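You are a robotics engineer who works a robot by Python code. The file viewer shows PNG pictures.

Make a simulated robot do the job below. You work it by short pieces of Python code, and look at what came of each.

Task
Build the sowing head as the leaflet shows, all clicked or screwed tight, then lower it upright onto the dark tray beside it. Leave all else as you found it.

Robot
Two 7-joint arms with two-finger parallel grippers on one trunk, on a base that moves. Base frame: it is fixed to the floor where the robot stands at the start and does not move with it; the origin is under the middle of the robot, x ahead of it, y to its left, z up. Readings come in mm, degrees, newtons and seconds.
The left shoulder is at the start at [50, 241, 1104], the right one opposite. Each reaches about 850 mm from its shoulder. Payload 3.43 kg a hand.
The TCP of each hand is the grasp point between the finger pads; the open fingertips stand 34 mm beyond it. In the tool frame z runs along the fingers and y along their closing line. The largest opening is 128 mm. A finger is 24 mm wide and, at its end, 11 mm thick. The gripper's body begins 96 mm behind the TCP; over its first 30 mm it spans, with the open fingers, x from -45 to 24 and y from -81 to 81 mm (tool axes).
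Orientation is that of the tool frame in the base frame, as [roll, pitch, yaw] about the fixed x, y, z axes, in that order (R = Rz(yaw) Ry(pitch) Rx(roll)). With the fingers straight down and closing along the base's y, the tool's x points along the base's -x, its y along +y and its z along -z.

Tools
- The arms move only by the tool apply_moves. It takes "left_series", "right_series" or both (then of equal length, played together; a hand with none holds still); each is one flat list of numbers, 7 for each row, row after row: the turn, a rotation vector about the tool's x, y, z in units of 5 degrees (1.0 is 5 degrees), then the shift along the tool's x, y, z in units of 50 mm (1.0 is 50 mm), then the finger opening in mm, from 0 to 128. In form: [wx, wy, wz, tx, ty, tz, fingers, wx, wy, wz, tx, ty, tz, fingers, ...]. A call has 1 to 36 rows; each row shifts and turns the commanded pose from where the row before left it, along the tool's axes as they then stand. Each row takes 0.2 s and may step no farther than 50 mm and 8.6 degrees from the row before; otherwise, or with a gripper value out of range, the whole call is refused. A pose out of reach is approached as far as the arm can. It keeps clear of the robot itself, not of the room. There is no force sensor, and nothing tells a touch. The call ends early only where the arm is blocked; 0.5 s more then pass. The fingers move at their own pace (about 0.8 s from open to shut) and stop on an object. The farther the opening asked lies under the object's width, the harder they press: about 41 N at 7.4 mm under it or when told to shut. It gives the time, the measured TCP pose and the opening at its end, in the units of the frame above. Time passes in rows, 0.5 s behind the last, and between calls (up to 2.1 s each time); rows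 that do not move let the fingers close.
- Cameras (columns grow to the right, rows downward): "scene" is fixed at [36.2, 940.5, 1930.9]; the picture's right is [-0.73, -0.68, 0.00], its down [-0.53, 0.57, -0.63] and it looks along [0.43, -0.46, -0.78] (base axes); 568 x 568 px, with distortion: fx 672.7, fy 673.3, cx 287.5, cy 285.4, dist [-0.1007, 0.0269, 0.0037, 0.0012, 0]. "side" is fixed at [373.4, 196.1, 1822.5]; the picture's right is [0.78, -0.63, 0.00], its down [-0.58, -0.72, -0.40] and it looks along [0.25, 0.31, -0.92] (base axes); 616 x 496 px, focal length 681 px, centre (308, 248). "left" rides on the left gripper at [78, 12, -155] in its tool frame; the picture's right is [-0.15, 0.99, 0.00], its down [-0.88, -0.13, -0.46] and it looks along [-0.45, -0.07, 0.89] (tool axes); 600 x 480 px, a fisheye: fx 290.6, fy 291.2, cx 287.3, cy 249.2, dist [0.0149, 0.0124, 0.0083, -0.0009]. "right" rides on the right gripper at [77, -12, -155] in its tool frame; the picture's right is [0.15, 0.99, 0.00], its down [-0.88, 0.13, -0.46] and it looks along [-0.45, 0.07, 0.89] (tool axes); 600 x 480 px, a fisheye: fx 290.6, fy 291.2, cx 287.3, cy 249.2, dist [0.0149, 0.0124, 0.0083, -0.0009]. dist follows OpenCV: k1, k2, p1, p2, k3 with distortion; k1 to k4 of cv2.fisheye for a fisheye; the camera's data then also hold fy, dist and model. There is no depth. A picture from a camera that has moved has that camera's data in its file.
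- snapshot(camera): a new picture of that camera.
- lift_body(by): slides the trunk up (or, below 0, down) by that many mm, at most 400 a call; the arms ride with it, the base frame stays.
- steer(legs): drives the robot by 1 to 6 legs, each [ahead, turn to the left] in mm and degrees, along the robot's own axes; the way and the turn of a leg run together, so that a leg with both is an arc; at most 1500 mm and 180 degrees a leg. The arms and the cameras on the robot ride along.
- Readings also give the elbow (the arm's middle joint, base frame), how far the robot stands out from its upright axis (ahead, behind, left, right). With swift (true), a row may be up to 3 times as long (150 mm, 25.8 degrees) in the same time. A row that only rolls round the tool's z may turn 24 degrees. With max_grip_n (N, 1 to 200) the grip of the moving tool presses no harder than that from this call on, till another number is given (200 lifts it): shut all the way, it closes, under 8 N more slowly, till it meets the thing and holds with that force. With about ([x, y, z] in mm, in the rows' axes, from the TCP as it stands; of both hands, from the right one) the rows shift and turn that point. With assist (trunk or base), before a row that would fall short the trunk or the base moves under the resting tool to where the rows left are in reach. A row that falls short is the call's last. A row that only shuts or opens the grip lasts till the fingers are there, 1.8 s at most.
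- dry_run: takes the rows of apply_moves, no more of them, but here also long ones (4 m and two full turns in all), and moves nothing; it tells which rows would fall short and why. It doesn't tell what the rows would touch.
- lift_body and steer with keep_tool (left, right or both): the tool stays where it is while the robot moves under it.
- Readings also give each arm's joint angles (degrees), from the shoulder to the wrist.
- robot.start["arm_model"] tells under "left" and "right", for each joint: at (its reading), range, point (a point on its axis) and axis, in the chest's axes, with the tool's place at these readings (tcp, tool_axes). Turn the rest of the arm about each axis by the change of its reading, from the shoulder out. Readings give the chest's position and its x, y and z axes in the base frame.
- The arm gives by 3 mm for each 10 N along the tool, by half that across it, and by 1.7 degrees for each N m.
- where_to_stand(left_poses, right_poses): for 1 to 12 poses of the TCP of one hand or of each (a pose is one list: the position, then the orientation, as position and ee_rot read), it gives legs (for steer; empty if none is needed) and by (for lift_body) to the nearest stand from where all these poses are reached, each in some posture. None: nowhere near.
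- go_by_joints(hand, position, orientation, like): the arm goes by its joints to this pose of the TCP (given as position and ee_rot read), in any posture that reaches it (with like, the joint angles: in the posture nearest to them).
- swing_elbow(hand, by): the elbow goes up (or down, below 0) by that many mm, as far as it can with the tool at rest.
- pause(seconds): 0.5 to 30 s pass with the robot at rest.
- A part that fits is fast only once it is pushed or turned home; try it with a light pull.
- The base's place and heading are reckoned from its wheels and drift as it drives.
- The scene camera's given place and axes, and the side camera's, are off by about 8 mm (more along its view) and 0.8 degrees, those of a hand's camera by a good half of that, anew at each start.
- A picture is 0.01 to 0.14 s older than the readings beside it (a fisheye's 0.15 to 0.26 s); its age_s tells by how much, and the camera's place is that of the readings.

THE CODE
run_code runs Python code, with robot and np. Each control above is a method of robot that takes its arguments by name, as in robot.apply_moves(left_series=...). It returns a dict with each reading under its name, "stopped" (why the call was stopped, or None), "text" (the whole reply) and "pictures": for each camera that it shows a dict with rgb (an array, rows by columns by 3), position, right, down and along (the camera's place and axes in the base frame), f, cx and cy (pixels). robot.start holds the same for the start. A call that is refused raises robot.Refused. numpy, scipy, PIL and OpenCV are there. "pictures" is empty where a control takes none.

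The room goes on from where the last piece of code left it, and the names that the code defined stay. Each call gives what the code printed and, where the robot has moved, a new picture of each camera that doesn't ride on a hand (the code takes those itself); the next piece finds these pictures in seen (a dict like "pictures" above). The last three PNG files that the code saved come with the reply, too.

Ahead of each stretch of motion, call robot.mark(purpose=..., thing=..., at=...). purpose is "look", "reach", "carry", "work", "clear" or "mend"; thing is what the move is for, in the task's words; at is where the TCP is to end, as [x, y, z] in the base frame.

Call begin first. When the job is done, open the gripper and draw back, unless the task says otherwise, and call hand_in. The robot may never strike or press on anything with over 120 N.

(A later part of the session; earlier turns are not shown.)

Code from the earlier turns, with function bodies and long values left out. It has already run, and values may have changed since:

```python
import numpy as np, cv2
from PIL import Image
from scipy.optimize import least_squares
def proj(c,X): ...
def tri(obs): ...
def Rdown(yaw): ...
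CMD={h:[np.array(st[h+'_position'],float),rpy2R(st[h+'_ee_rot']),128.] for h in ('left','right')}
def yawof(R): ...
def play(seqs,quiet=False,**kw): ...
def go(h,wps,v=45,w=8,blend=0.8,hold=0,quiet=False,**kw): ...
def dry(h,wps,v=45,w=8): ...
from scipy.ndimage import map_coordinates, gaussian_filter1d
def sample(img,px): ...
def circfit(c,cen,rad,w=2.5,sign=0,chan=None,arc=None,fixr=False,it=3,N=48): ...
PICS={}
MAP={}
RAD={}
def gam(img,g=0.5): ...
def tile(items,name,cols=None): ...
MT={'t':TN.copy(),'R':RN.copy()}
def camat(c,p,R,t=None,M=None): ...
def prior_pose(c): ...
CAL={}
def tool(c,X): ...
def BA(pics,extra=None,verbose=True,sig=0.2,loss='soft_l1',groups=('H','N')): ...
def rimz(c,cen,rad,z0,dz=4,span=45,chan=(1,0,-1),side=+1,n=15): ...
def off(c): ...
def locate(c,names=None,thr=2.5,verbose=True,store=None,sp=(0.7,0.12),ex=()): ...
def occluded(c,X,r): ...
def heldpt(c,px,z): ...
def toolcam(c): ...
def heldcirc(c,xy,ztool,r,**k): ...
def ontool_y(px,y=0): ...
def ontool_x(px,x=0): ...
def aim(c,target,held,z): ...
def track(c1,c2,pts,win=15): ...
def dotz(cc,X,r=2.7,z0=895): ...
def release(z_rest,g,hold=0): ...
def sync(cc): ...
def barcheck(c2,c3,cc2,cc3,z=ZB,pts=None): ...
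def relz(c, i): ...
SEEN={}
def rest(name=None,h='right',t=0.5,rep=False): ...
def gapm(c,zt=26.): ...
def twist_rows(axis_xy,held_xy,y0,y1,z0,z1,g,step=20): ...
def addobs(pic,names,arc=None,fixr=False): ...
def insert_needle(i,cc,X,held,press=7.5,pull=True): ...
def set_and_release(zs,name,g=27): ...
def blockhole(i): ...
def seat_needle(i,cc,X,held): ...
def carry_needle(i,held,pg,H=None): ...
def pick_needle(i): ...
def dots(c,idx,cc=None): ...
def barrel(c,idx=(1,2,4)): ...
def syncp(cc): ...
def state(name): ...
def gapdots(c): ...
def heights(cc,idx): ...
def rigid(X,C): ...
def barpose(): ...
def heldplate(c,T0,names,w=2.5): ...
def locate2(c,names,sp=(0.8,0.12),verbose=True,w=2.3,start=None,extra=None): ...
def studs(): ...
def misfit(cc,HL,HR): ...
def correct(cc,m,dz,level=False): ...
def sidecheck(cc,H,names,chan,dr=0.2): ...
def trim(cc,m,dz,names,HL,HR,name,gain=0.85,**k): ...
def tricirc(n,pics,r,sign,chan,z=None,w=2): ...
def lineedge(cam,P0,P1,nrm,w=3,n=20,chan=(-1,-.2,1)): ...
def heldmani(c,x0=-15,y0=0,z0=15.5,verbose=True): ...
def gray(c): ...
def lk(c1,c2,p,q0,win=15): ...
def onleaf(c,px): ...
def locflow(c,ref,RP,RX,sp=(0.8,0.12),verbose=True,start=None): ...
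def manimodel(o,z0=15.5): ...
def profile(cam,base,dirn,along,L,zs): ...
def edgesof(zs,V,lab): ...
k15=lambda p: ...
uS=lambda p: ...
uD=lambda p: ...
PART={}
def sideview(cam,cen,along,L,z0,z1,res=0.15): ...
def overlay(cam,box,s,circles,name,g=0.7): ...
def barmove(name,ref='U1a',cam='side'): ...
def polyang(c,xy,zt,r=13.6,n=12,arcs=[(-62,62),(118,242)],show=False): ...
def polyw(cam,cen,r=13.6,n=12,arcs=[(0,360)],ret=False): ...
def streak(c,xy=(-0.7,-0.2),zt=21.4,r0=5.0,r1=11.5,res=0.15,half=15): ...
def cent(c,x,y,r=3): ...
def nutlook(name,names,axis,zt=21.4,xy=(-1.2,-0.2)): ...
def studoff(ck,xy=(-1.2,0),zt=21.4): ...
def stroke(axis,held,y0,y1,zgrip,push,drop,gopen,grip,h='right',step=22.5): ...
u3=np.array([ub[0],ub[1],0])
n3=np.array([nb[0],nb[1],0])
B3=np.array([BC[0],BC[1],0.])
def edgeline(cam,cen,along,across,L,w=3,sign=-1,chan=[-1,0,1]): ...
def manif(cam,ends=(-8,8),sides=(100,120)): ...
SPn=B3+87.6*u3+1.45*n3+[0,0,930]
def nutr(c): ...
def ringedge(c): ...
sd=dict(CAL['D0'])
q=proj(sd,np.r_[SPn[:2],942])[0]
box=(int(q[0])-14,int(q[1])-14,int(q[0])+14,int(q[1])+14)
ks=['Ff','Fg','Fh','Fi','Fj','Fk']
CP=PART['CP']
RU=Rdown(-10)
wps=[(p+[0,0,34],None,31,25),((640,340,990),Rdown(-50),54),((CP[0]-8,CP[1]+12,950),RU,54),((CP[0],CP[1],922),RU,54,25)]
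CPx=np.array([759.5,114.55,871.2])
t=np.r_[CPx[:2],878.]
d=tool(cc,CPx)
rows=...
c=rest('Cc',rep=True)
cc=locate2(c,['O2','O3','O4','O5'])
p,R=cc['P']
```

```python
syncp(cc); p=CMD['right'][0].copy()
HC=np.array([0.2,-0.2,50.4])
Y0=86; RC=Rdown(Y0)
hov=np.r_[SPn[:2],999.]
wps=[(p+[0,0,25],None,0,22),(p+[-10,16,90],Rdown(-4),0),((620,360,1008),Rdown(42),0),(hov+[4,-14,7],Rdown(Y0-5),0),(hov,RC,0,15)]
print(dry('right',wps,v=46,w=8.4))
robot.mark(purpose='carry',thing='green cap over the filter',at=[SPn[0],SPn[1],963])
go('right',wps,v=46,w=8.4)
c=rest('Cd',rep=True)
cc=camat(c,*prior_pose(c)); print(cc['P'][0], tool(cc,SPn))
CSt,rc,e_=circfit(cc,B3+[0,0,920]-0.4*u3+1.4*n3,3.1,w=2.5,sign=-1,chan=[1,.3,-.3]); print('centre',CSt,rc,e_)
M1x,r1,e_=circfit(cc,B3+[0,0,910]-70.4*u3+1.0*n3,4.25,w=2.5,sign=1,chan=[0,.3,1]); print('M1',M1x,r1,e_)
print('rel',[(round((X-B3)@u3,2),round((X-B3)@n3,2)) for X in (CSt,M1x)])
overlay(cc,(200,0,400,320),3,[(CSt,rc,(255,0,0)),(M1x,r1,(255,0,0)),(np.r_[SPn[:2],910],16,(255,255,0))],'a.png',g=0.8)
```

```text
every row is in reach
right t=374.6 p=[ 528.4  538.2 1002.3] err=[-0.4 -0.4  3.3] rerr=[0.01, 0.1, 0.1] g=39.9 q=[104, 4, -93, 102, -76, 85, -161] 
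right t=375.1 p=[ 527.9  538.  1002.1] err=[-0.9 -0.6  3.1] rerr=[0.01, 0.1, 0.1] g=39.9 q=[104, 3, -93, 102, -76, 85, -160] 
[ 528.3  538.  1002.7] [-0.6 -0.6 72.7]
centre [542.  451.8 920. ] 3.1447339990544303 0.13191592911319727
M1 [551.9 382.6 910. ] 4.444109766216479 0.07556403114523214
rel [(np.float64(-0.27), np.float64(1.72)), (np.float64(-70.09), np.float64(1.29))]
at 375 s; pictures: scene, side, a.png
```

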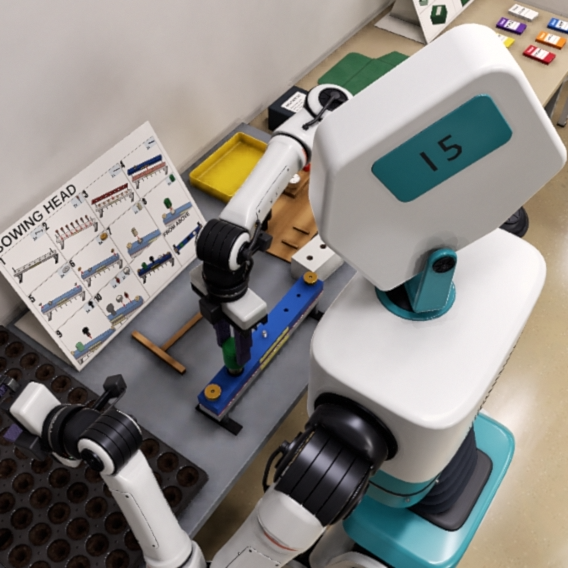

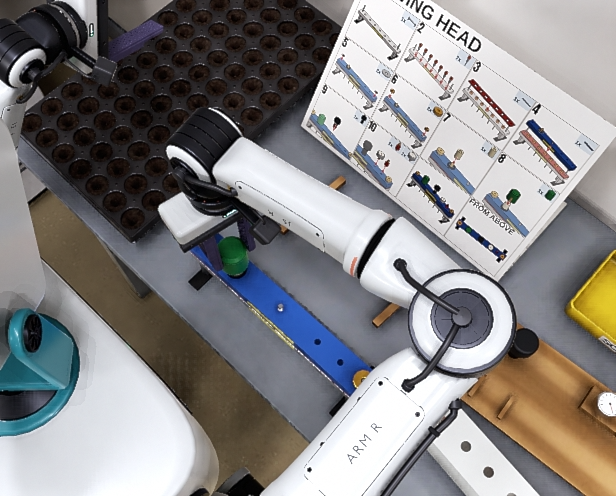

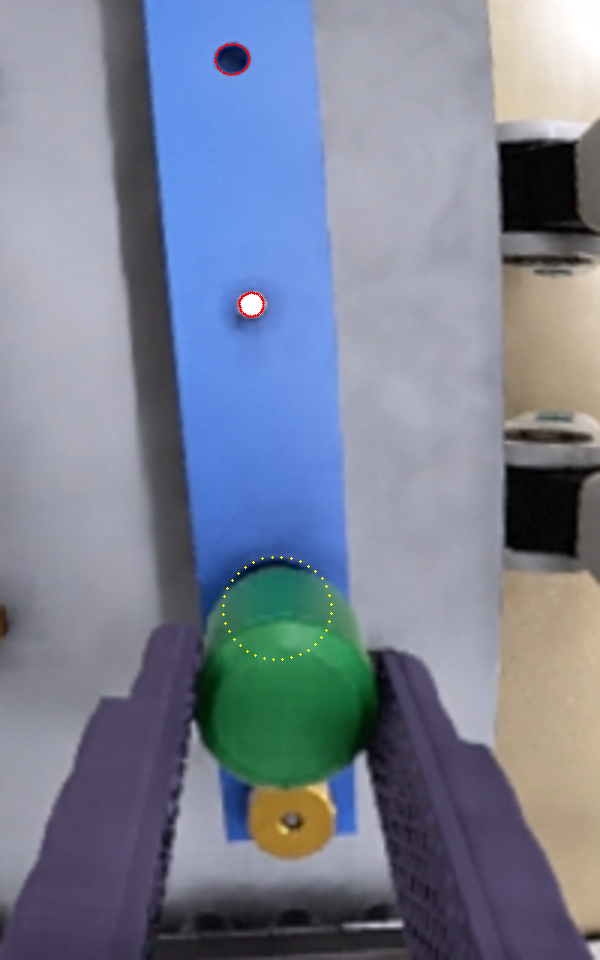

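```python
NLx,rn,e_=circfit(cc,B3+151.5*u3+1.5*n3+[0,0,925.4],13.6,w=2.5,sign=-1,chan=[1,.3,-.6],arc=[(10,170)],fixr=True); NLh,rh,eh=circfit(cc,NLx,3.3,w=1.5,sign=1,chan=[1,.3,-1.2]); print('nut',[(round((X-B3)@u3,2),round((X-B3)@n3,2)) for X in (NLx,NLh)],e_,eh)
MAP['CT']=CSt.copy(); MAP['M1']=M1x.copy(); RAD['M1']=4.35; MAP['NL']=(NLx+NLh)/2
nn=np.interp(88,[0,152],[(CSt-B3)@n3,(MAP['NL']-B3)@n3+0.3])
SPn=B3+((CSt-B3)@u3+88)*u3+nn*n3+[0,0,930]; print(SPn,nn)
print(heldcirc(c,(0.2,-0.2),HC[2],20.2,w=2,sign=-1,chan=[-.3,1,-1],arc=[(115,150),(210,245)],fixr=True),heldcirc(c,(0.2,-0.2),10.2,20.2,w=2,sign=-1,chan=[-.6,1,-.6],arc=[(-55,55)],fixr=True))
syncp(cc)
t=aim(cc,SPn,HC,971.0)
go('right',[(np.r_[t[:2],996],None,0,6),(t,None,0,10)],quiet=True)
c=rest('Ce',rep=True)
cc=locate2(c,['CT']); print(cc['P'][0], tool(cc,SPn))
p,R=cc['P']
overlay(cc,(240,90,350,310),4,[(CSt,3.1,(255,0,0)),(np.r_[SPn[:2],910],16,(255,255,0)),(p+R@HC,20.2,(255,0,0))],'a.png',g=0.8)
```

```text
nut [(np.float64(150.5), np.float64(1.91)), (np.float64(151.31), np.float64(1.78))] 0.1499282454285087 0.11287804991317985
[529.3 538.8 930. ] 1.9655532574309715
(array([ 2.6, -0.7, 50.4]), 20.2, 0.21555957896625522) (array([ 0.5, -0.5, 10.2]), 20.2, 0.46138124623633914)
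right t=376.8 p=[530.3 539.  975.3] err=[1.1 0.  4.3] rerr=[0.1, -0.01, 0.1] g=39.9 q=[102, 3, -96, 102, -80, 83, -160] 
loc2 d [-0.51, -0.21, 0.0, -0.0, 0.01, -0.02] {'CT': [0.0, -0.0]} rejected [] extra rms 
[529.  539.3 975.2] [ 0.5 -0.3 45.2]
at 377 s; pictures: scene, side, a.png
```

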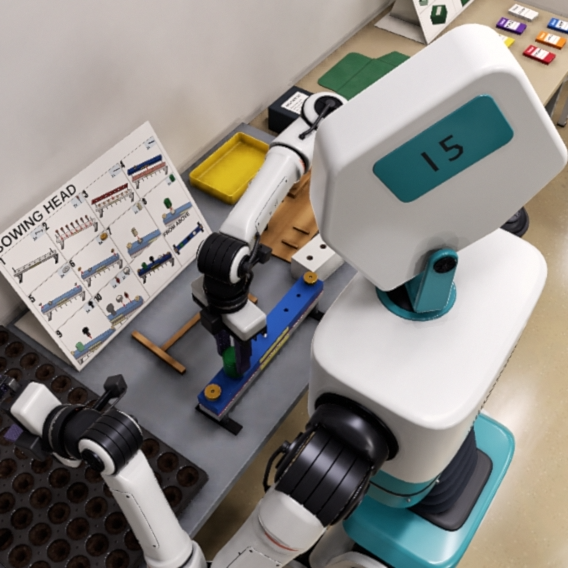

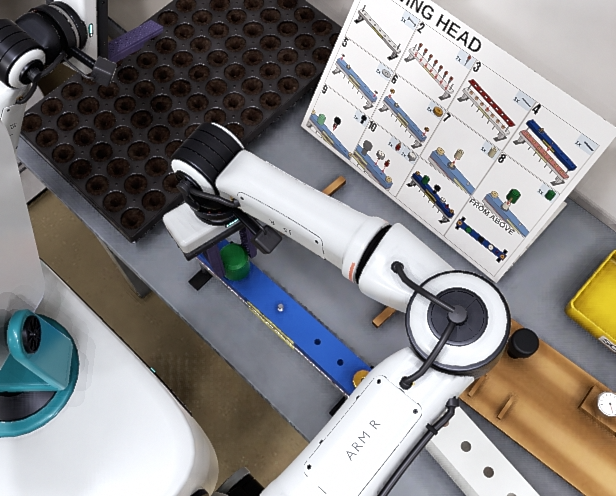

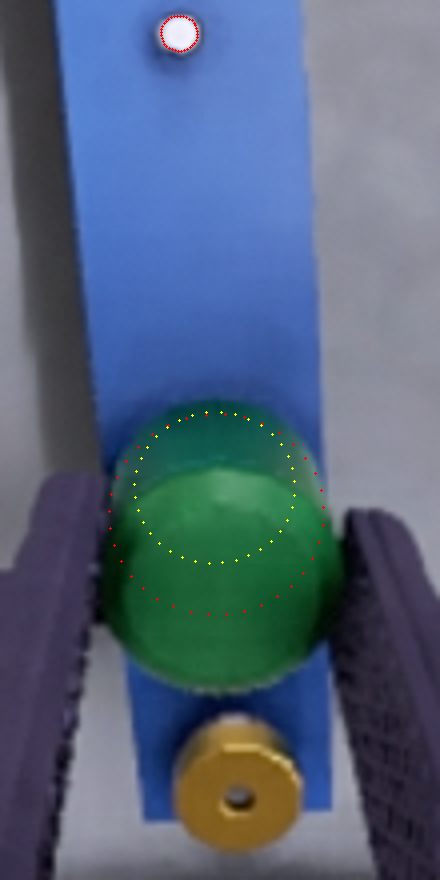

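```python
ims=[]
for k in ['Cc','Cd','Ce']:
    tc=toolcam(PICS[k]); ims.append(np.array(overlay(tc,(255,180,335,280),8,[((-0.2,-0.2,-50.4),20.2,(255,0,0)),((-0.2,-0.2,-10.2),20.2,(255,255,0))],None,g=0.7)))
Image.fromarray(np.hstack(ims)).save('a.png')
sd=CAL['D0']; q=proj(sd,np.r_[SPn[:2],940])[0]; box=(int(q[0])-30,int(q[1])-35,int(q[0])+30,int(q[1])+35)
sc=CAL['S0']; q=proj(sc,np.r_[SPn[:2],940])[0]; box2=(int(q[0])-30,int(q[1])-35,int(q[0])+30,int(q[1])+35)
tile([(gam(SEEN[k]['side']['rgb'],0.7),box,5) for k in ['Ca','Cd','Ce']]+[(gam(SEEN[k]['scene']['rgb'],0.7),box2,5) for k in ['Ca','Cd','Ce']],'b.png')
```

```text
at 377 s; pictures: a.png, b.png
```

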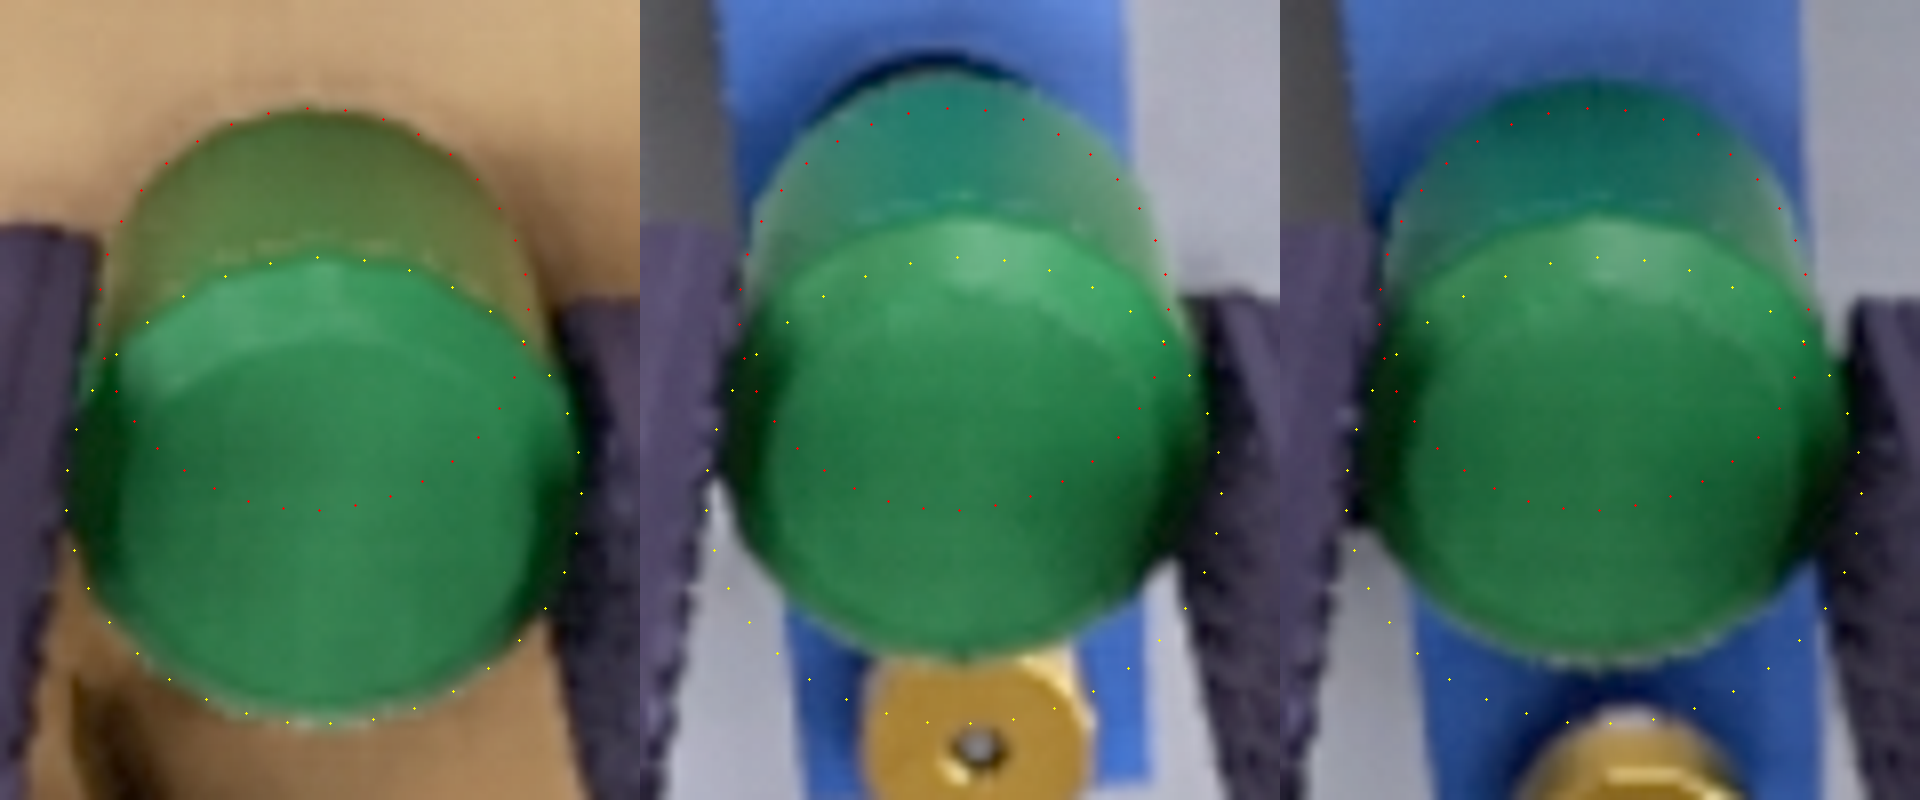

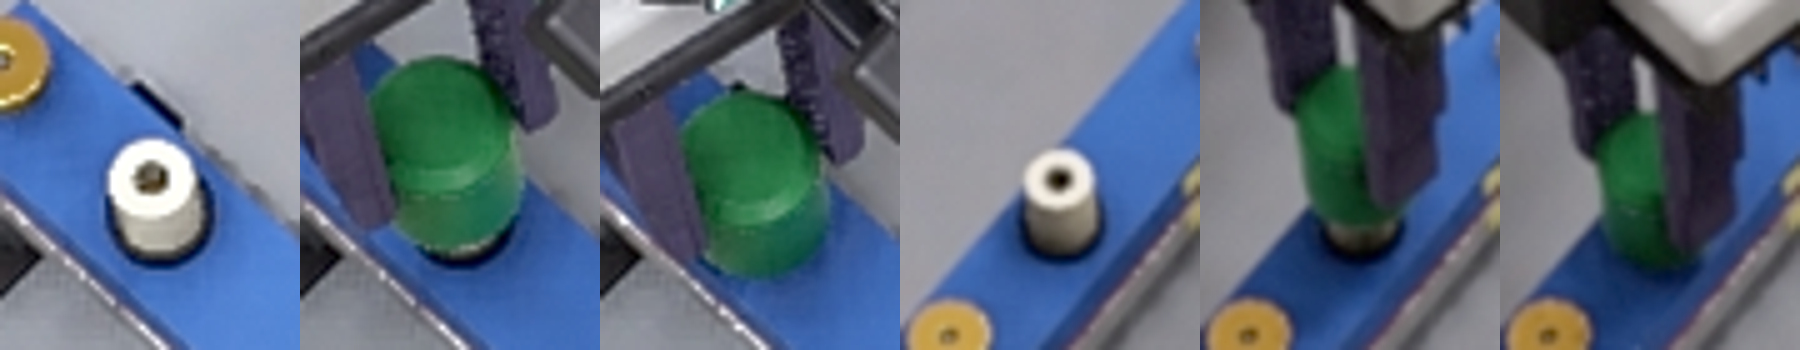

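```python
def rimfit(c,arcs,z0,r,xy=(0,0),chan=[-.6,1,-.6],sign=-1,w=2.5):
    """free-radius fit of a rim in the tool frame, turned into a depth by its known radius"""
    z=z0
    for i in range(3):
        X_,rr,e=heldcirc(c,xy,z,r,w=w,sign=sign,chan=chan,arc=arcs); camz=MT['t'][2]; k=r/rr
        z=camz+(z-camz)*k; xy=(MT['t'][0]+(X_[0]-MT['t'][0])*k,MT['t'][1]+(X_[1]-MT['t'][1])*k)
    return np.round([xy[0],xy[1],z],2),round(e,2)
for k,z0 in [('Cc',10.2),('Cd',20.5),('Ce',20.5)]:
    ck=PICS[k]
    far=heldcirc(ck,(0,0),z0,20.2,w=2.5,sign=-1,chan=[-.6,1,-.6],arc=[(-50,50)],fixr=True)
    near=heldcirc(ck,(0,0),z0,20.2,w=2.0,sign=-1,chan=[0,1,0],arc=[(130,230)],fixr=True)
    bot=heldcirc(ck,(0,0),z0+40.2,20.2,w=2.5,sign=-1,chan=[-.3,1,-1] if k!='Cc' else [-1,1,0],arc=[(125,235)],fixr=True)
    print(k,'far',far[0].round(2),round(far[2],2),'near',near[0].round(2),round(near[2],2),'bottom',bot[0].round(2),round(bot[2],2))
ims=[]
for k in ['Cd','Ce']:
    tc=toolcam(PICS[k]); ims.append(np.array(overlay(tc,(255,180,335,280),10,[((-0.2,-0.2,-60.7),20.2,(255,0,0)),((-0.2,-0.2,-20.5),20.2,(255,255,0))],None,g=0.7)))
Image.fromarray(np.hstack(ims)).save('a.png')
```

```text
Cc far [ 0.7 -0.1 10.2] 0.09 near [-0.4 -0.1 10.2] 0.17 bottom [ 0.2 -0.1 50.4] 0.11
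Cd far [ 0.2 -0.  20.5] 0.1 near [-0.5 -0.1 20.5] 0.08 bottom [ 2.  -1.9 60.7] 0.52
Ce far [ 0.2 -0.1 20.5] 0.17 near [-0.5 -0.2 20.5] 0.15 bottom [ 0.3 -0.2 60.7] 0.06
at 377 s; pictures: a.png
```

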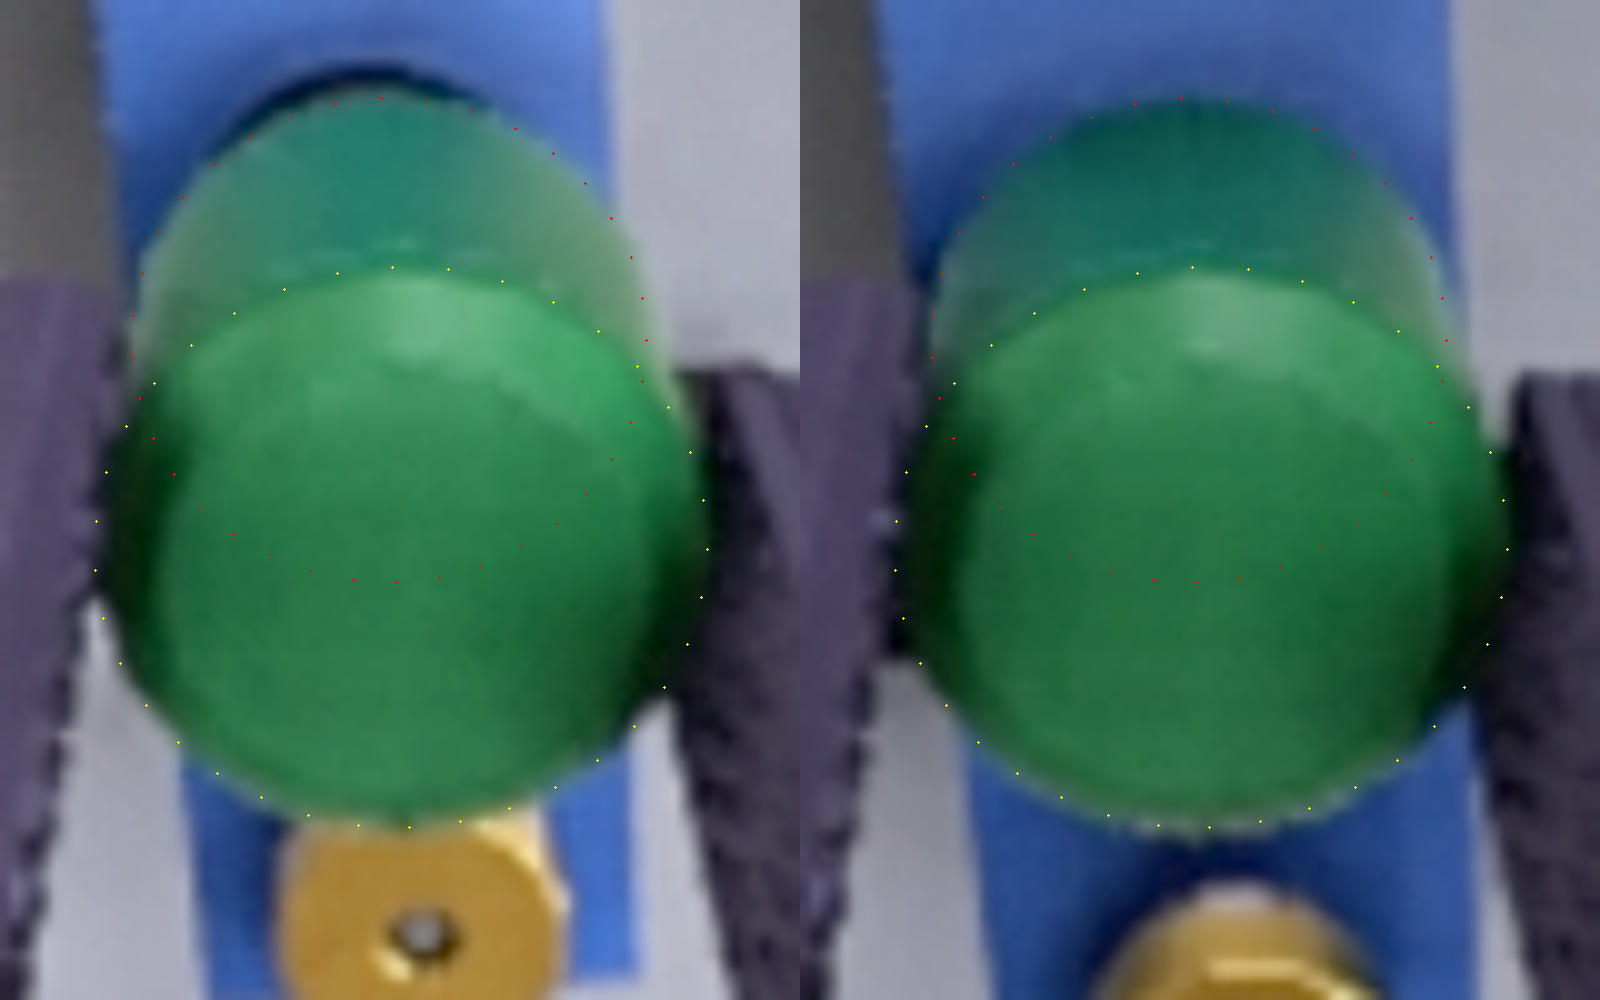

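```python
def caplook(name,names,z0):
    c=rest(name,rep=True); cc=locate2(c,names,verbose=False)
    far=heldcirc(c,(0,0),z0,20.2,w=2.5,sign=-1,chan=[-.6,1,-.6],arc=[(-50,50)],fixr=True)
    near=heldcirc(c,(0,0),z0,20.2,w=2.0,sign=-1,chan=[0,1,0],arc=[(130,230)],fixr=True)
    ax=tool(cc,SPn)
    print(name,list(cc['got']),'TCP',cc['P'][0].round(2).tolist(),'yaw',round(yawof(cc['P'][1]),1),'cmd z',round(CMD['right'][0][2],1),'axis',ax[:2].round(2).tolist(),'far',far[0][:2].round(2).tolist(),'near',near[0][:2].round(2).tolist(),'bar',barmove(name,'Ca'))
    return c,cc
CMD['right'][0][:2]=cc['P'][0][:2]
robot.mark(purpose='work',thing='green cap: screw on',at=[SPn[0],SPn[1],971])
rows=twist_rows(SPn[:2],[0.2,-0.2],86,-84,971.4,970.8,0,step=17)
play({'right':rows},max_grip_n=22,quiet=True); STK={'yaw':-84}
c,cc=caplook('Cf',['NL','CT'],21.0)
tile([(gam(PICS[k]['rgb'],0.7),(255,180,335,280),10) for k in ['Ce','Cf']],'a.png')
```

```text
right t=379.7 p=[528.4 537.2 973.8] err=[-1.1 -1.4  3. ] rerr=[0.02, -0.2, 0.2] g=39.8 q=[115, 0, -108, 102, -68, 69, 6] 
Cf ['NL', 'CT'] TCP [529.59, 538.03, 971.63] yaw -83.8 cmd z 970.8 axis [0.74, -0.39] far [-0.38, -0.12] near [-0.85, -0.15] bar [([-2.1, 6.6], 0.57), ([3.7, -3.9], 0.74), ([0.0, -0.2], 0.98), ([-0.1, -0.1], 0.99), ([-0.1, 0.1], 0.98)]
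at 380 s; pictures: scene, side, a.png
```

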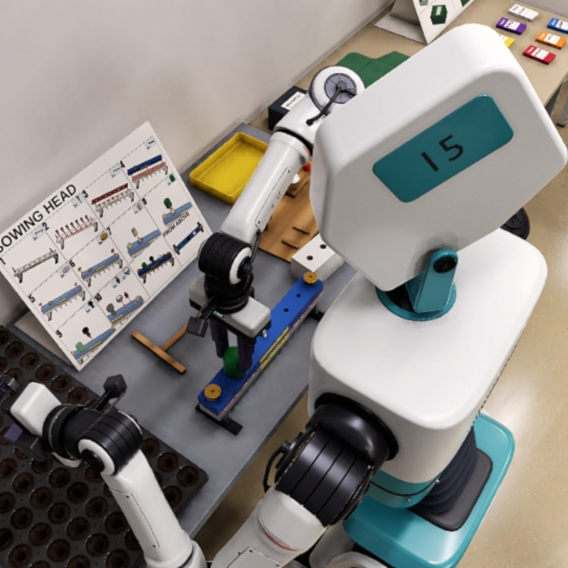

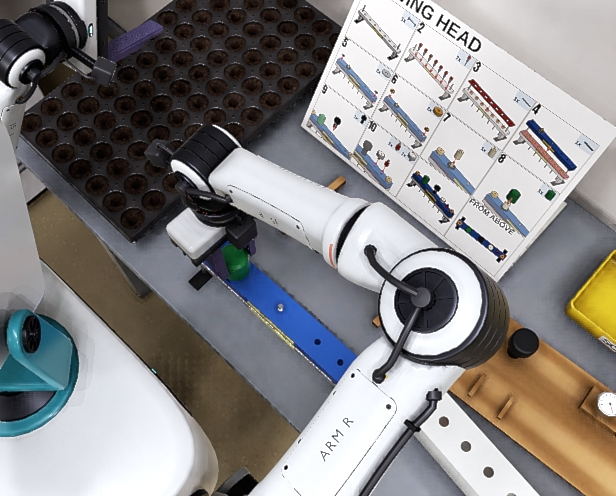

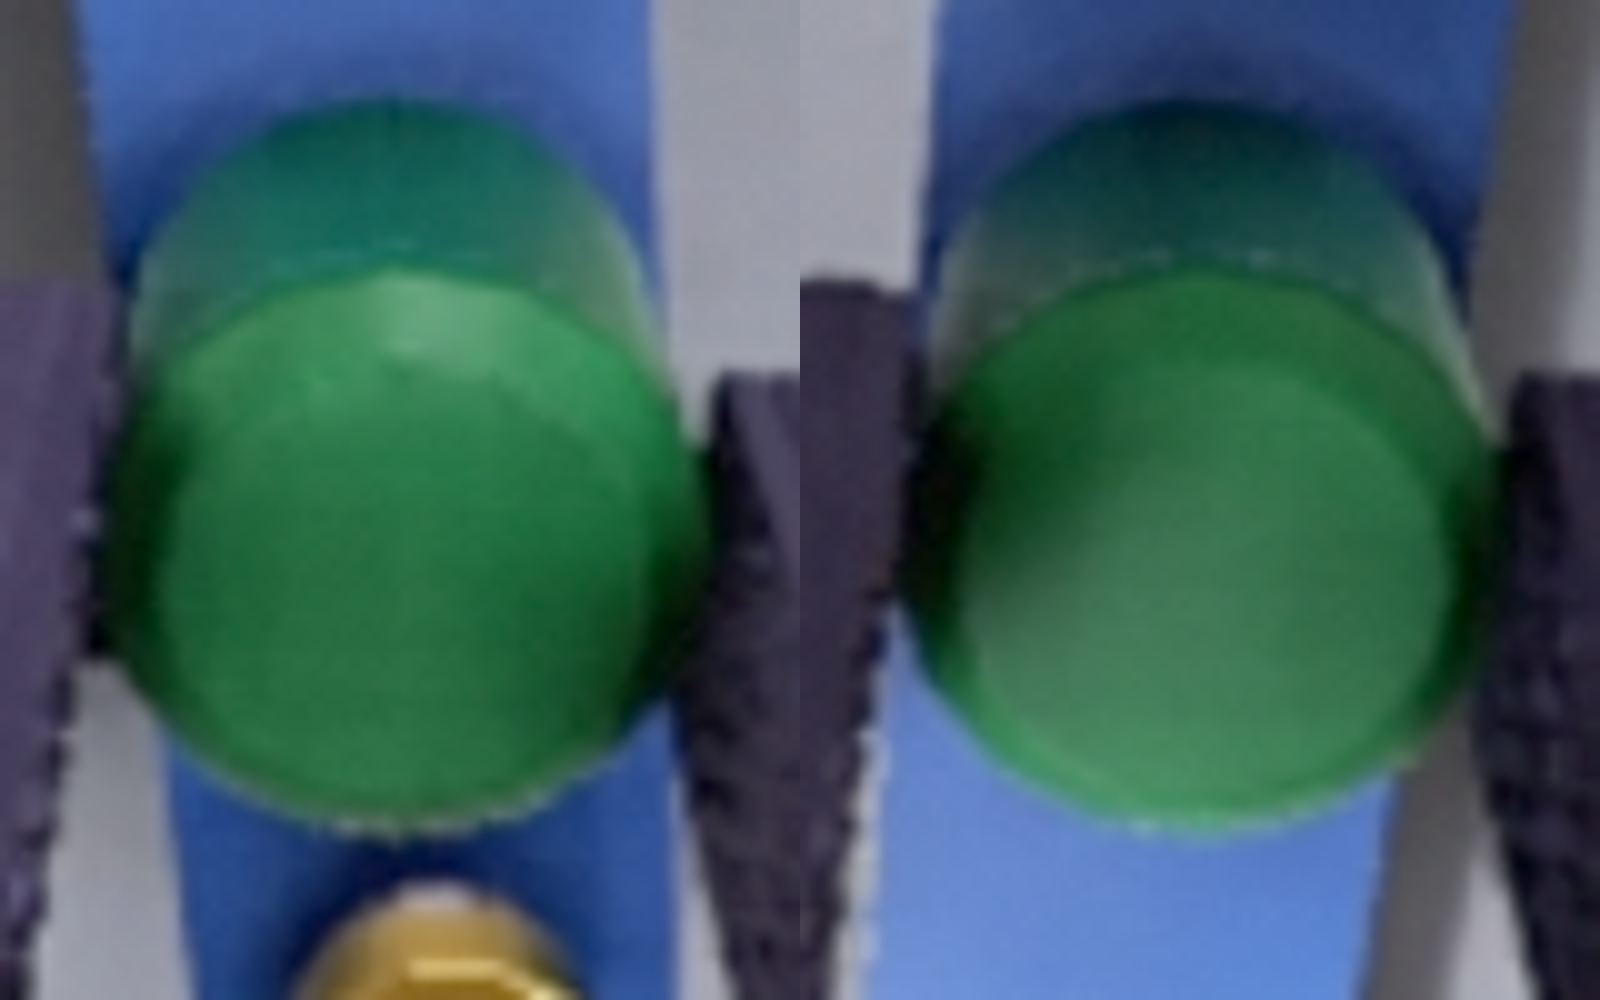

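```python
MAP['NL']=B3+((MAP['CT']-B3)@u3+151.9)*u3+1.8*n3+[0,0,925.4]
ck=locate2(PICS['Ce'],['CT','NL']); print('Ce',ck['P'][0]); cc=locate2(c,['NL','CT']); print('Cf',cc['P'][0],tool(cc,SPn))
CMD['right'][0][:2]=cc['P'][0][:2]
rows=twist_rows(SPn[:2],[-0.1,-0.2],-84,-240,970.8,969.8,0,step=19.6)
play({'right':rows},max_grip_n=20,quiet=True); STK={'yaw':-240}
c,cc=caplook('Cg',['NL','CT'],21.0)
tile([(gam(PICS[k]['rgb'],0.7),(255,180,335,280),10) for k in ['Cf','Cg']],'a.png')
```

```text
loc2 d [-0.43, -0.18, 0.3, 0.0, 0.01, -0.06] {'CT': [0.0, -0.0], 'NL': [-0.0, 0.0]} rejected [] extra rms 
Ce [529.1 539.3 975.5]
loc2 d [0.97, 0.68, -1.85, 0.04, -0.01, 0.0] {'NL': [0.0, 0.0], 'CT': [0.0, -0.1]} rejected [] extra rms 
Cf [529.4 538.8 972.6] [-0.  -0.3 42.6]
right t=382.2 p=[529.2 539.7 973.6] err=[0.1 1.1 3.8] rerr=[0.58, -0.01, 0.1] g=39.9 q=[136, -10, -126, 103, -40, 49, 145] 
Cg ['NL', 'CT'] TCP [529.57, 539.18, 973.91] yaw 120.1 cmd z 969.8 axis [0.62, 0.7] far [-0.35, 0.16] near [-0.96, 0.11] bar [([-12.3, -20.6], 0.46), ([-0.6, -3.2], 0.65), ([31.8, 5.3], 0.0), ([-32.5, 15.3], 0.56), ([6.4, -3.2], 0.22)]
at 382 s; pictures: scene, side, a.png
```

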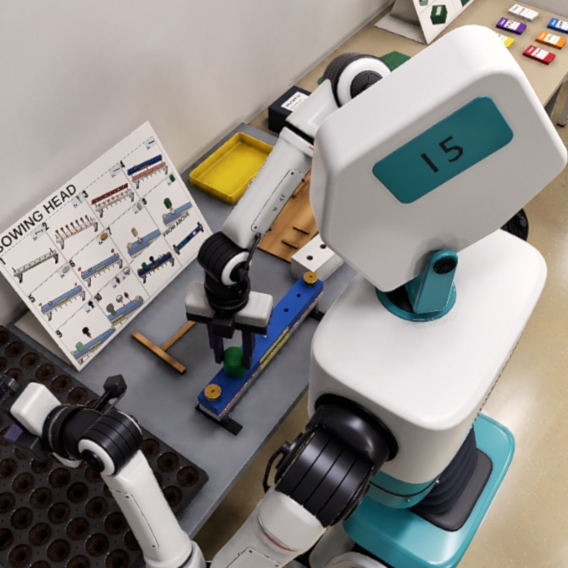

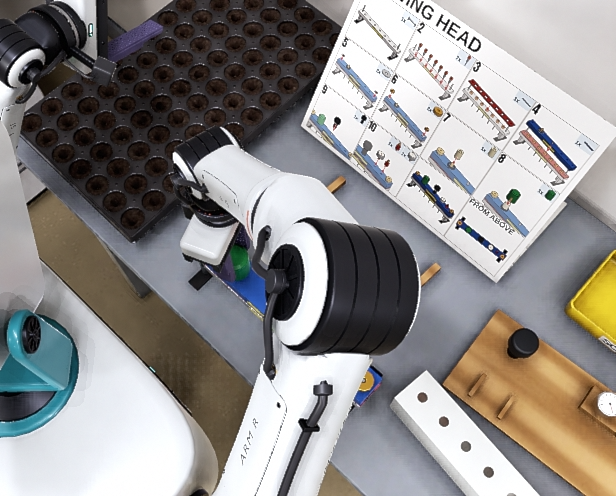

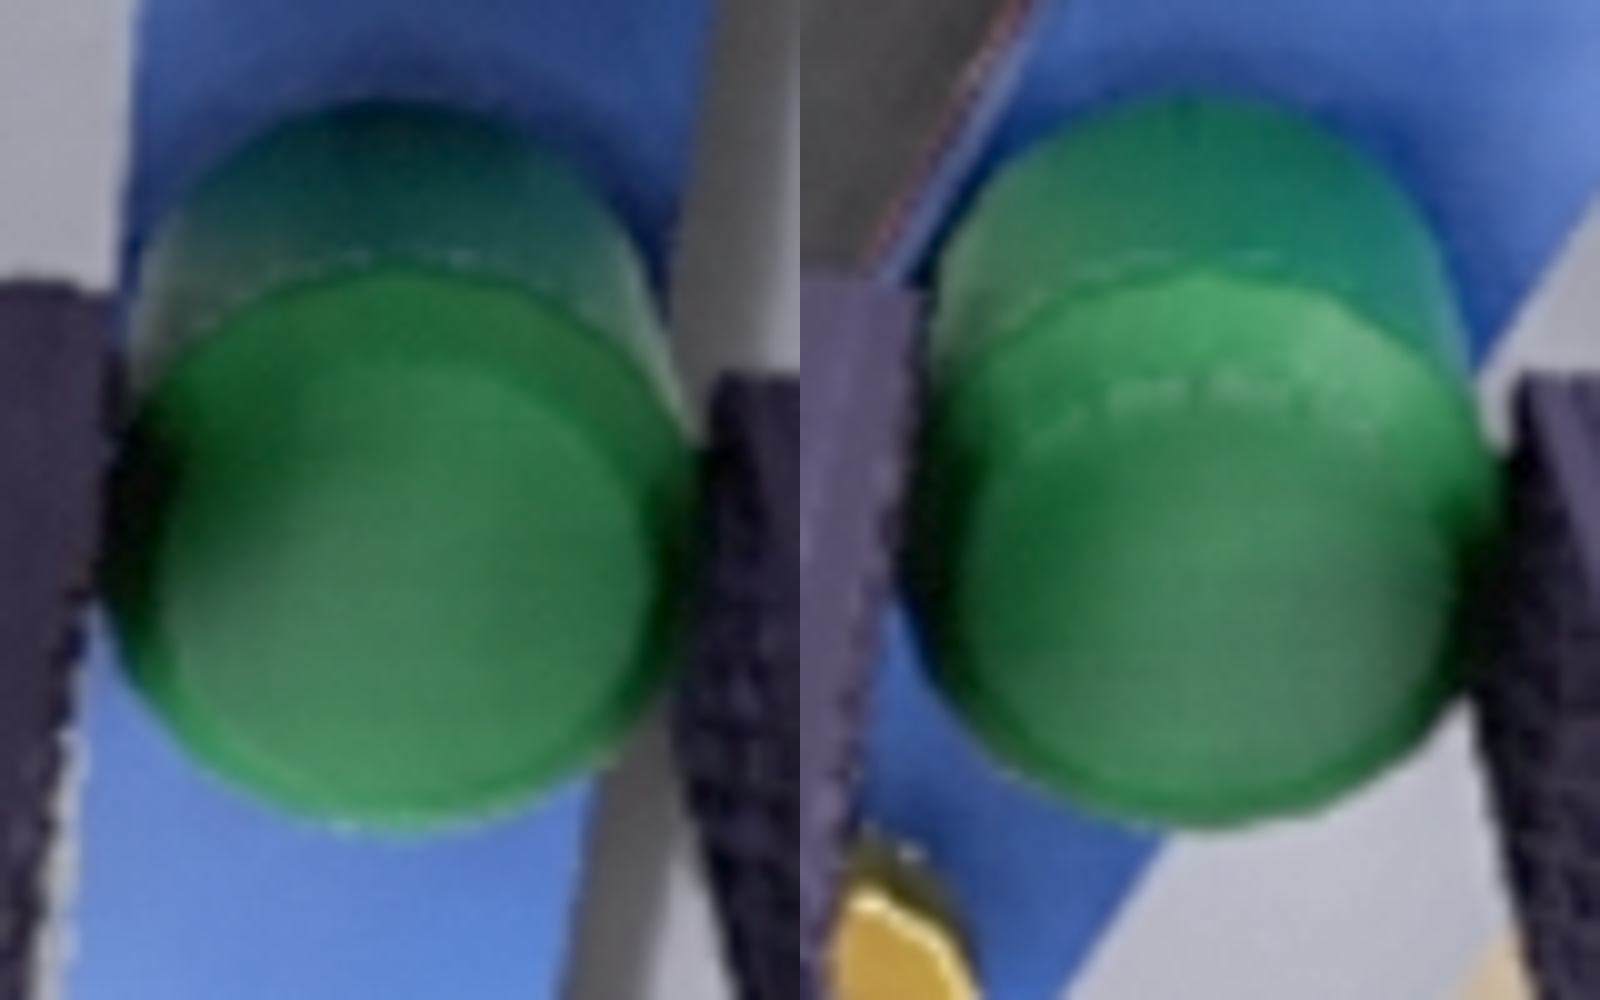

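```python
def capphase(c,z0,n=16,xy=(-0.3,0),ret=False):
    tc=toolcam(c); out=[]; TH=[];RE=[];ID=[]
    for k,(a,b,chan,w) in enumerate([(-55,55,[-.6,1,-.6],1.8),(125,235,[0,1,0],1.4)]):
        X_=heldcirc(c,xy,z0,20.2,w=2.5,sign=-1,chan=chan,arc=[(a,b)],fixr=True)[0]
        th=np.radians(np.arange(a,b,1.0)); D=np.c_[np.cos(th),np.sin(th),0*th]; cen=np.array([-X_[0],X_[1],-z0]); rs=20.2+np.linspace(-w,w,41)
        V=sample(c['rgb'],proj(tc,(cen+D[:,None,:]*rs[None,:,None]).reshape(-1,3))).reshape(len(th),41,3)@np.array(chan)
        G=np.clip(-gaussian_filter1d(V,2.0,axis=1,order=1,mode='nearest'),1e-6,None); W=np.clip(G-0.5*G.max(1,keepdims=True),0,None); re=(W*rs).sum(1)/W.sum(1)
        res={}
        for n_ in (12,16,20,24):
            t_=th-th.mean(); A=np.c_[np.cos(n_*th),np.sin(n_*th),np.ones_like(th),t_,t_**2,t_**3]
            s=least_squares(lambda a_:A@a_-re,np.r_[0,0,20.2,0,0,0],loss='cauchy',f_scale=0.12).x
            res[n_]=(round(float(np.degrees(np.arctan2(s[1],s[0]))/n_),1),round(float(np.hypot(s[0],s[1])),2))
        out.append(res)
    return out
for k,z0 in [('Cc',10.2),('Cd',21),('Ce',21),('Cf',21),('Cg',21)]: print(k,capphase(PICS[k],z0))
```

```text
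Cc [{12: (-2.4, 0.03), 16: (11.2, 0.13), 20: (-3.0, 0.04), 24: (5.8, 0.03)}, {12: (-14.1, 0.12), 16: (7.2, 0.16), 20: (-8.2, 0.14), 24: (1.2, 0.11)}]
Cd [{12: (-0.2, 0.1), 16: (10.0, 0.16), 20: (3.5, 0.07), 24: (-6.6, 0.07)}, {12: (13.7, 0.1), 16: (9.4, 0.11), 20: (8.6, 0.07), 24: (1.9, 0.07)}]
Ce [{12: (1.6, 0.09), 16: (10.9, 0.14), 20: (3.6, 0.1), 24: (-3.7, 0.05)}, {12: (2.2, 0.06), 16: (9.1, 0.15), 20: (4.2, 0.07), 24: (-2.9, 0.03)}]
Cf [{12: (-0.3, 0.07), 16: (9.8, 0.14), 20: (2.8, 0.01), 24: (6.3, 0.02)}, {12: (10.0, 0.06), 16: (9.3, 0.16), 20: (2.2, 0.05), 24: (-6.3, 0.01)}]
Cg [{12: (-6.5, 0.02), 16: (9.3, 0.13), 20: (-2.8, 0.05), 24: (2.9, 0.04)}, {12: (-10.3, 0.13), 16: (8.3, 0.18), 20: (-7.6, 0.09), 24: (3.4, 0.09)}]
at 382 s; pictures: none, as the robot has not moved
```

```python
def caplook(name,names,z0):
    c=rest(name,rep=True); cc=locate2(c,names,verbose=False); ax=tool(cc,SPn)
    z=cc['P'][0][2]-z0
    far=heldcirc(c,ax[:2],z,20.2,w=2.8,sign=-1,chan=[-.6,1,-.6],arc=[(-50,50)],fixr=True)
    near=heldcirc(c,ax[:2],z,20.2,w=2.2,sign=-1,chan=[0,1,0],arc=[(130,230)],fixr=True)
    xm=(far[0][0]+near[0][0])/2; ph=capphase(c,z,xy=(xm,far[0][1]))
    print(name,list(cc['got']),'TCP',cc['P'][0].round(2).tolist(),'yaw',round(yawof(cc['P'][1]),1),'cmd z',round(CMD['right'][0][2],1),'axis',ax[:2].round(2).tolist(),'far',far[0][:2].round(2).tolist(),'near',near[0][:2].round(2).tolist(),'rim z',round(z0-(xm-ax[0])/0.46,1),'phase',ph[0][16],ph[1][16],'bar',barmove(name,'Ca')[2:])
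    return c,cc
CMD['right'][0]=np.r_[cc['P'][0][:2],970.8]
p,R,g=CMD['right']
def stroke2(axis,held,y0,y1,zfrom,zgrip,push,drop,gopen,grip,h='right',step=22.5):
    ycur=STK['yaw']; p,R,g=CMD[h]
    q=twist_rows(axis,held,ycur+1,ycur,zfrom,zfrom,g)[-1][0]
    rows=[(q,R,g),(q,R,gopen)]
    rows+=twist_rows(axis,held,ycur,y0,zfrom,zgrip,gopen,step=23.5)
    rows+=[(rows[-1][0],rows[-1][1],0)]
    rows+=[(rows[-1][0]-[0,0,push],rows[-1][1],0)]
    tw=twist_rows(axis,held,y0,y1,zgrip-push,zgrip-push-drop,0,step=step)
    play({h:rows+tw},max_grip_n=grip,quiet=True); STK['yaw']=y1
stroke2(SPn[:2],[0,-0.1],75,-240,972.8,965.5,1.0,1.5,49,13)
c,cc=caplook('Ch',['NL','CT'],951.3)
tile([(gam(PICS[k]['rgb'],0.7),(255,185,335,290),9) for k in ['Cg','Ch']],'a.png')
```

```text
right t=390.9 p=[530.9 534.8 958.5] err=[ 1.7 -4.  -4.5] rerr=[-0.09, -0.05, -0.2] g=40.3 q=[134, -10, -126, 103, -43, 48, 148] 
Ch ['NL', 'CT'] TCP [530.85, 536.86, 959.84] yaw 119.9 cmd z 963.0 axis [-2.52, 0.43] far [-3.4, 0.11] near [-3.7, 0.08] rim z 953.5 phase (10.9, 0.12) (9.4, 0.19) bar [([-2.5, 5.4], 0.0), ([11.6, -12.4], 0.32), ([44.4, -22.3], 0.0)]
at 391 s; pictures: scene, side, a.png
```

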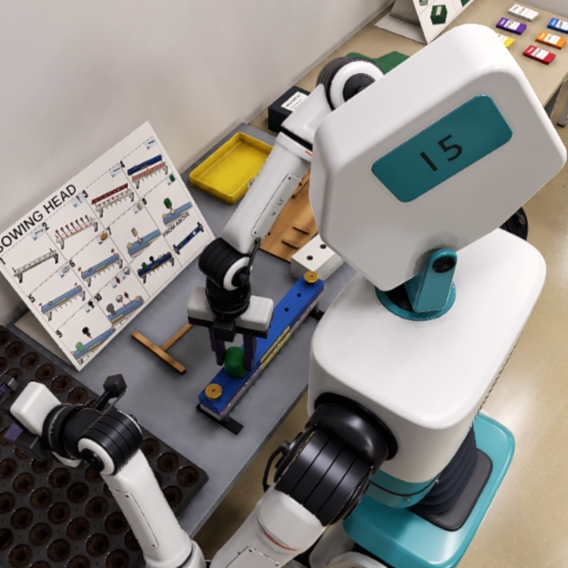

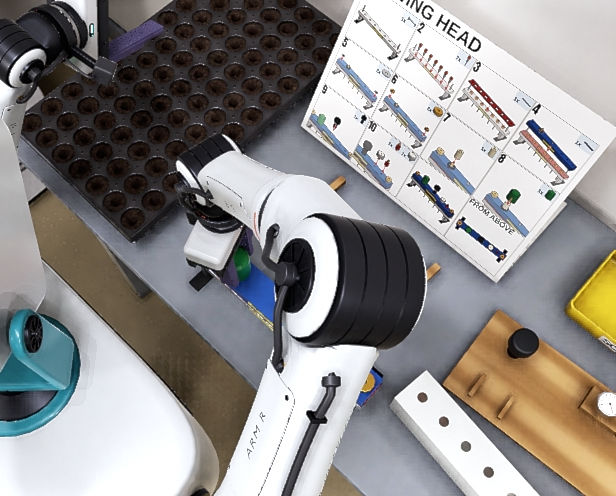

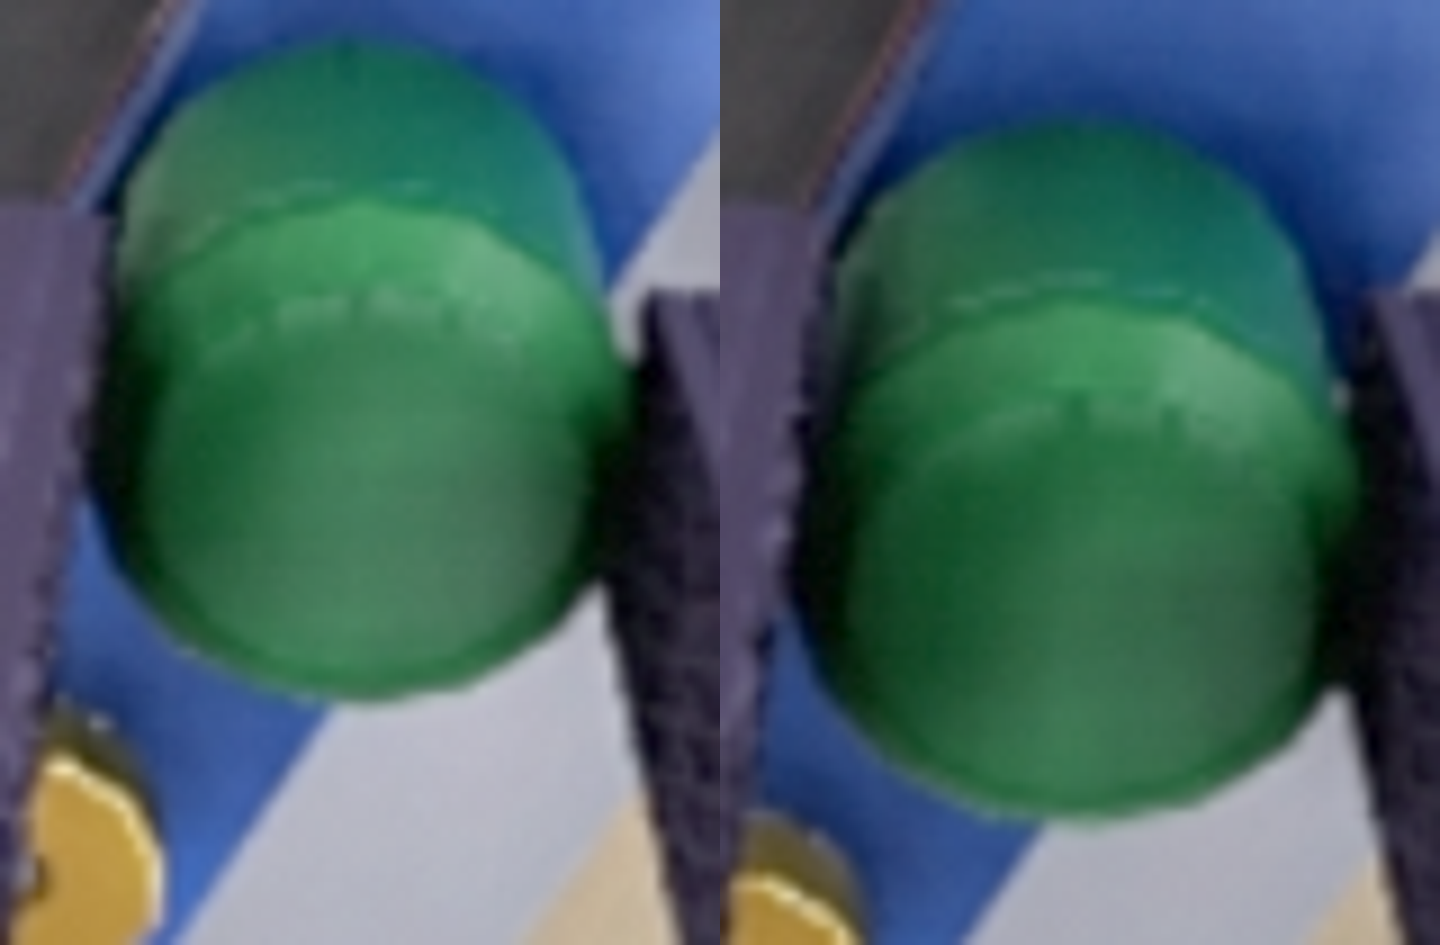

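```python
sc=CAL['S0']; q=proj(sc,np.r_[SPn[:2],935])[0]; box2=(int(q[0])-35,int(q[1])-28,int(q[0])+20,int(q[1])+42)
ks=['Ce','Cf','Cg','Ch']
tile([(gam(SEEN[k]['scene']['rgb'],0.6),box2,9) for k in ks],'a.png')
for k in ['Ca']+ks:
    s_=dict(sc); s_['rgb']=SEEN[k]['scene']['rgb']
    N_,rn,en=circfit(s_,MAP['NL'],13.6,w=3,sign=-1,chan=[1,.3,-.6],arc=[(-120,60)],fixr=True)
    out=[k,'nutL',N_[:2].round(2).tolist()]
    if k!='Ca':
        B_,rb,eb=circfit(s_,np.r_[SPn[:2],912],20.2,w=4,sign=-1,chan=[0,1,-1],arc=[(100,170)],fixr=True); out+=['cap foot',B_[:2].round(2).tolist(),round(eb,2)]
    print(*out)
```

```text
Ca nutL [519.2, 601.23]
Ce nutL [519.4, 601.21] cap foot [529.97, 537.56] 0.12
Cf nutL [519.38, 601.21] cap foot [529.45, 537.79] 0.18
Cg nutL [519.4, 601.21] cap foot [529.63, 538.05] 0.19
Ch nutL [518.93, 599.69] cap foot [528.63, 536.68] 0.22
at 391 s; pictures: a.png
```

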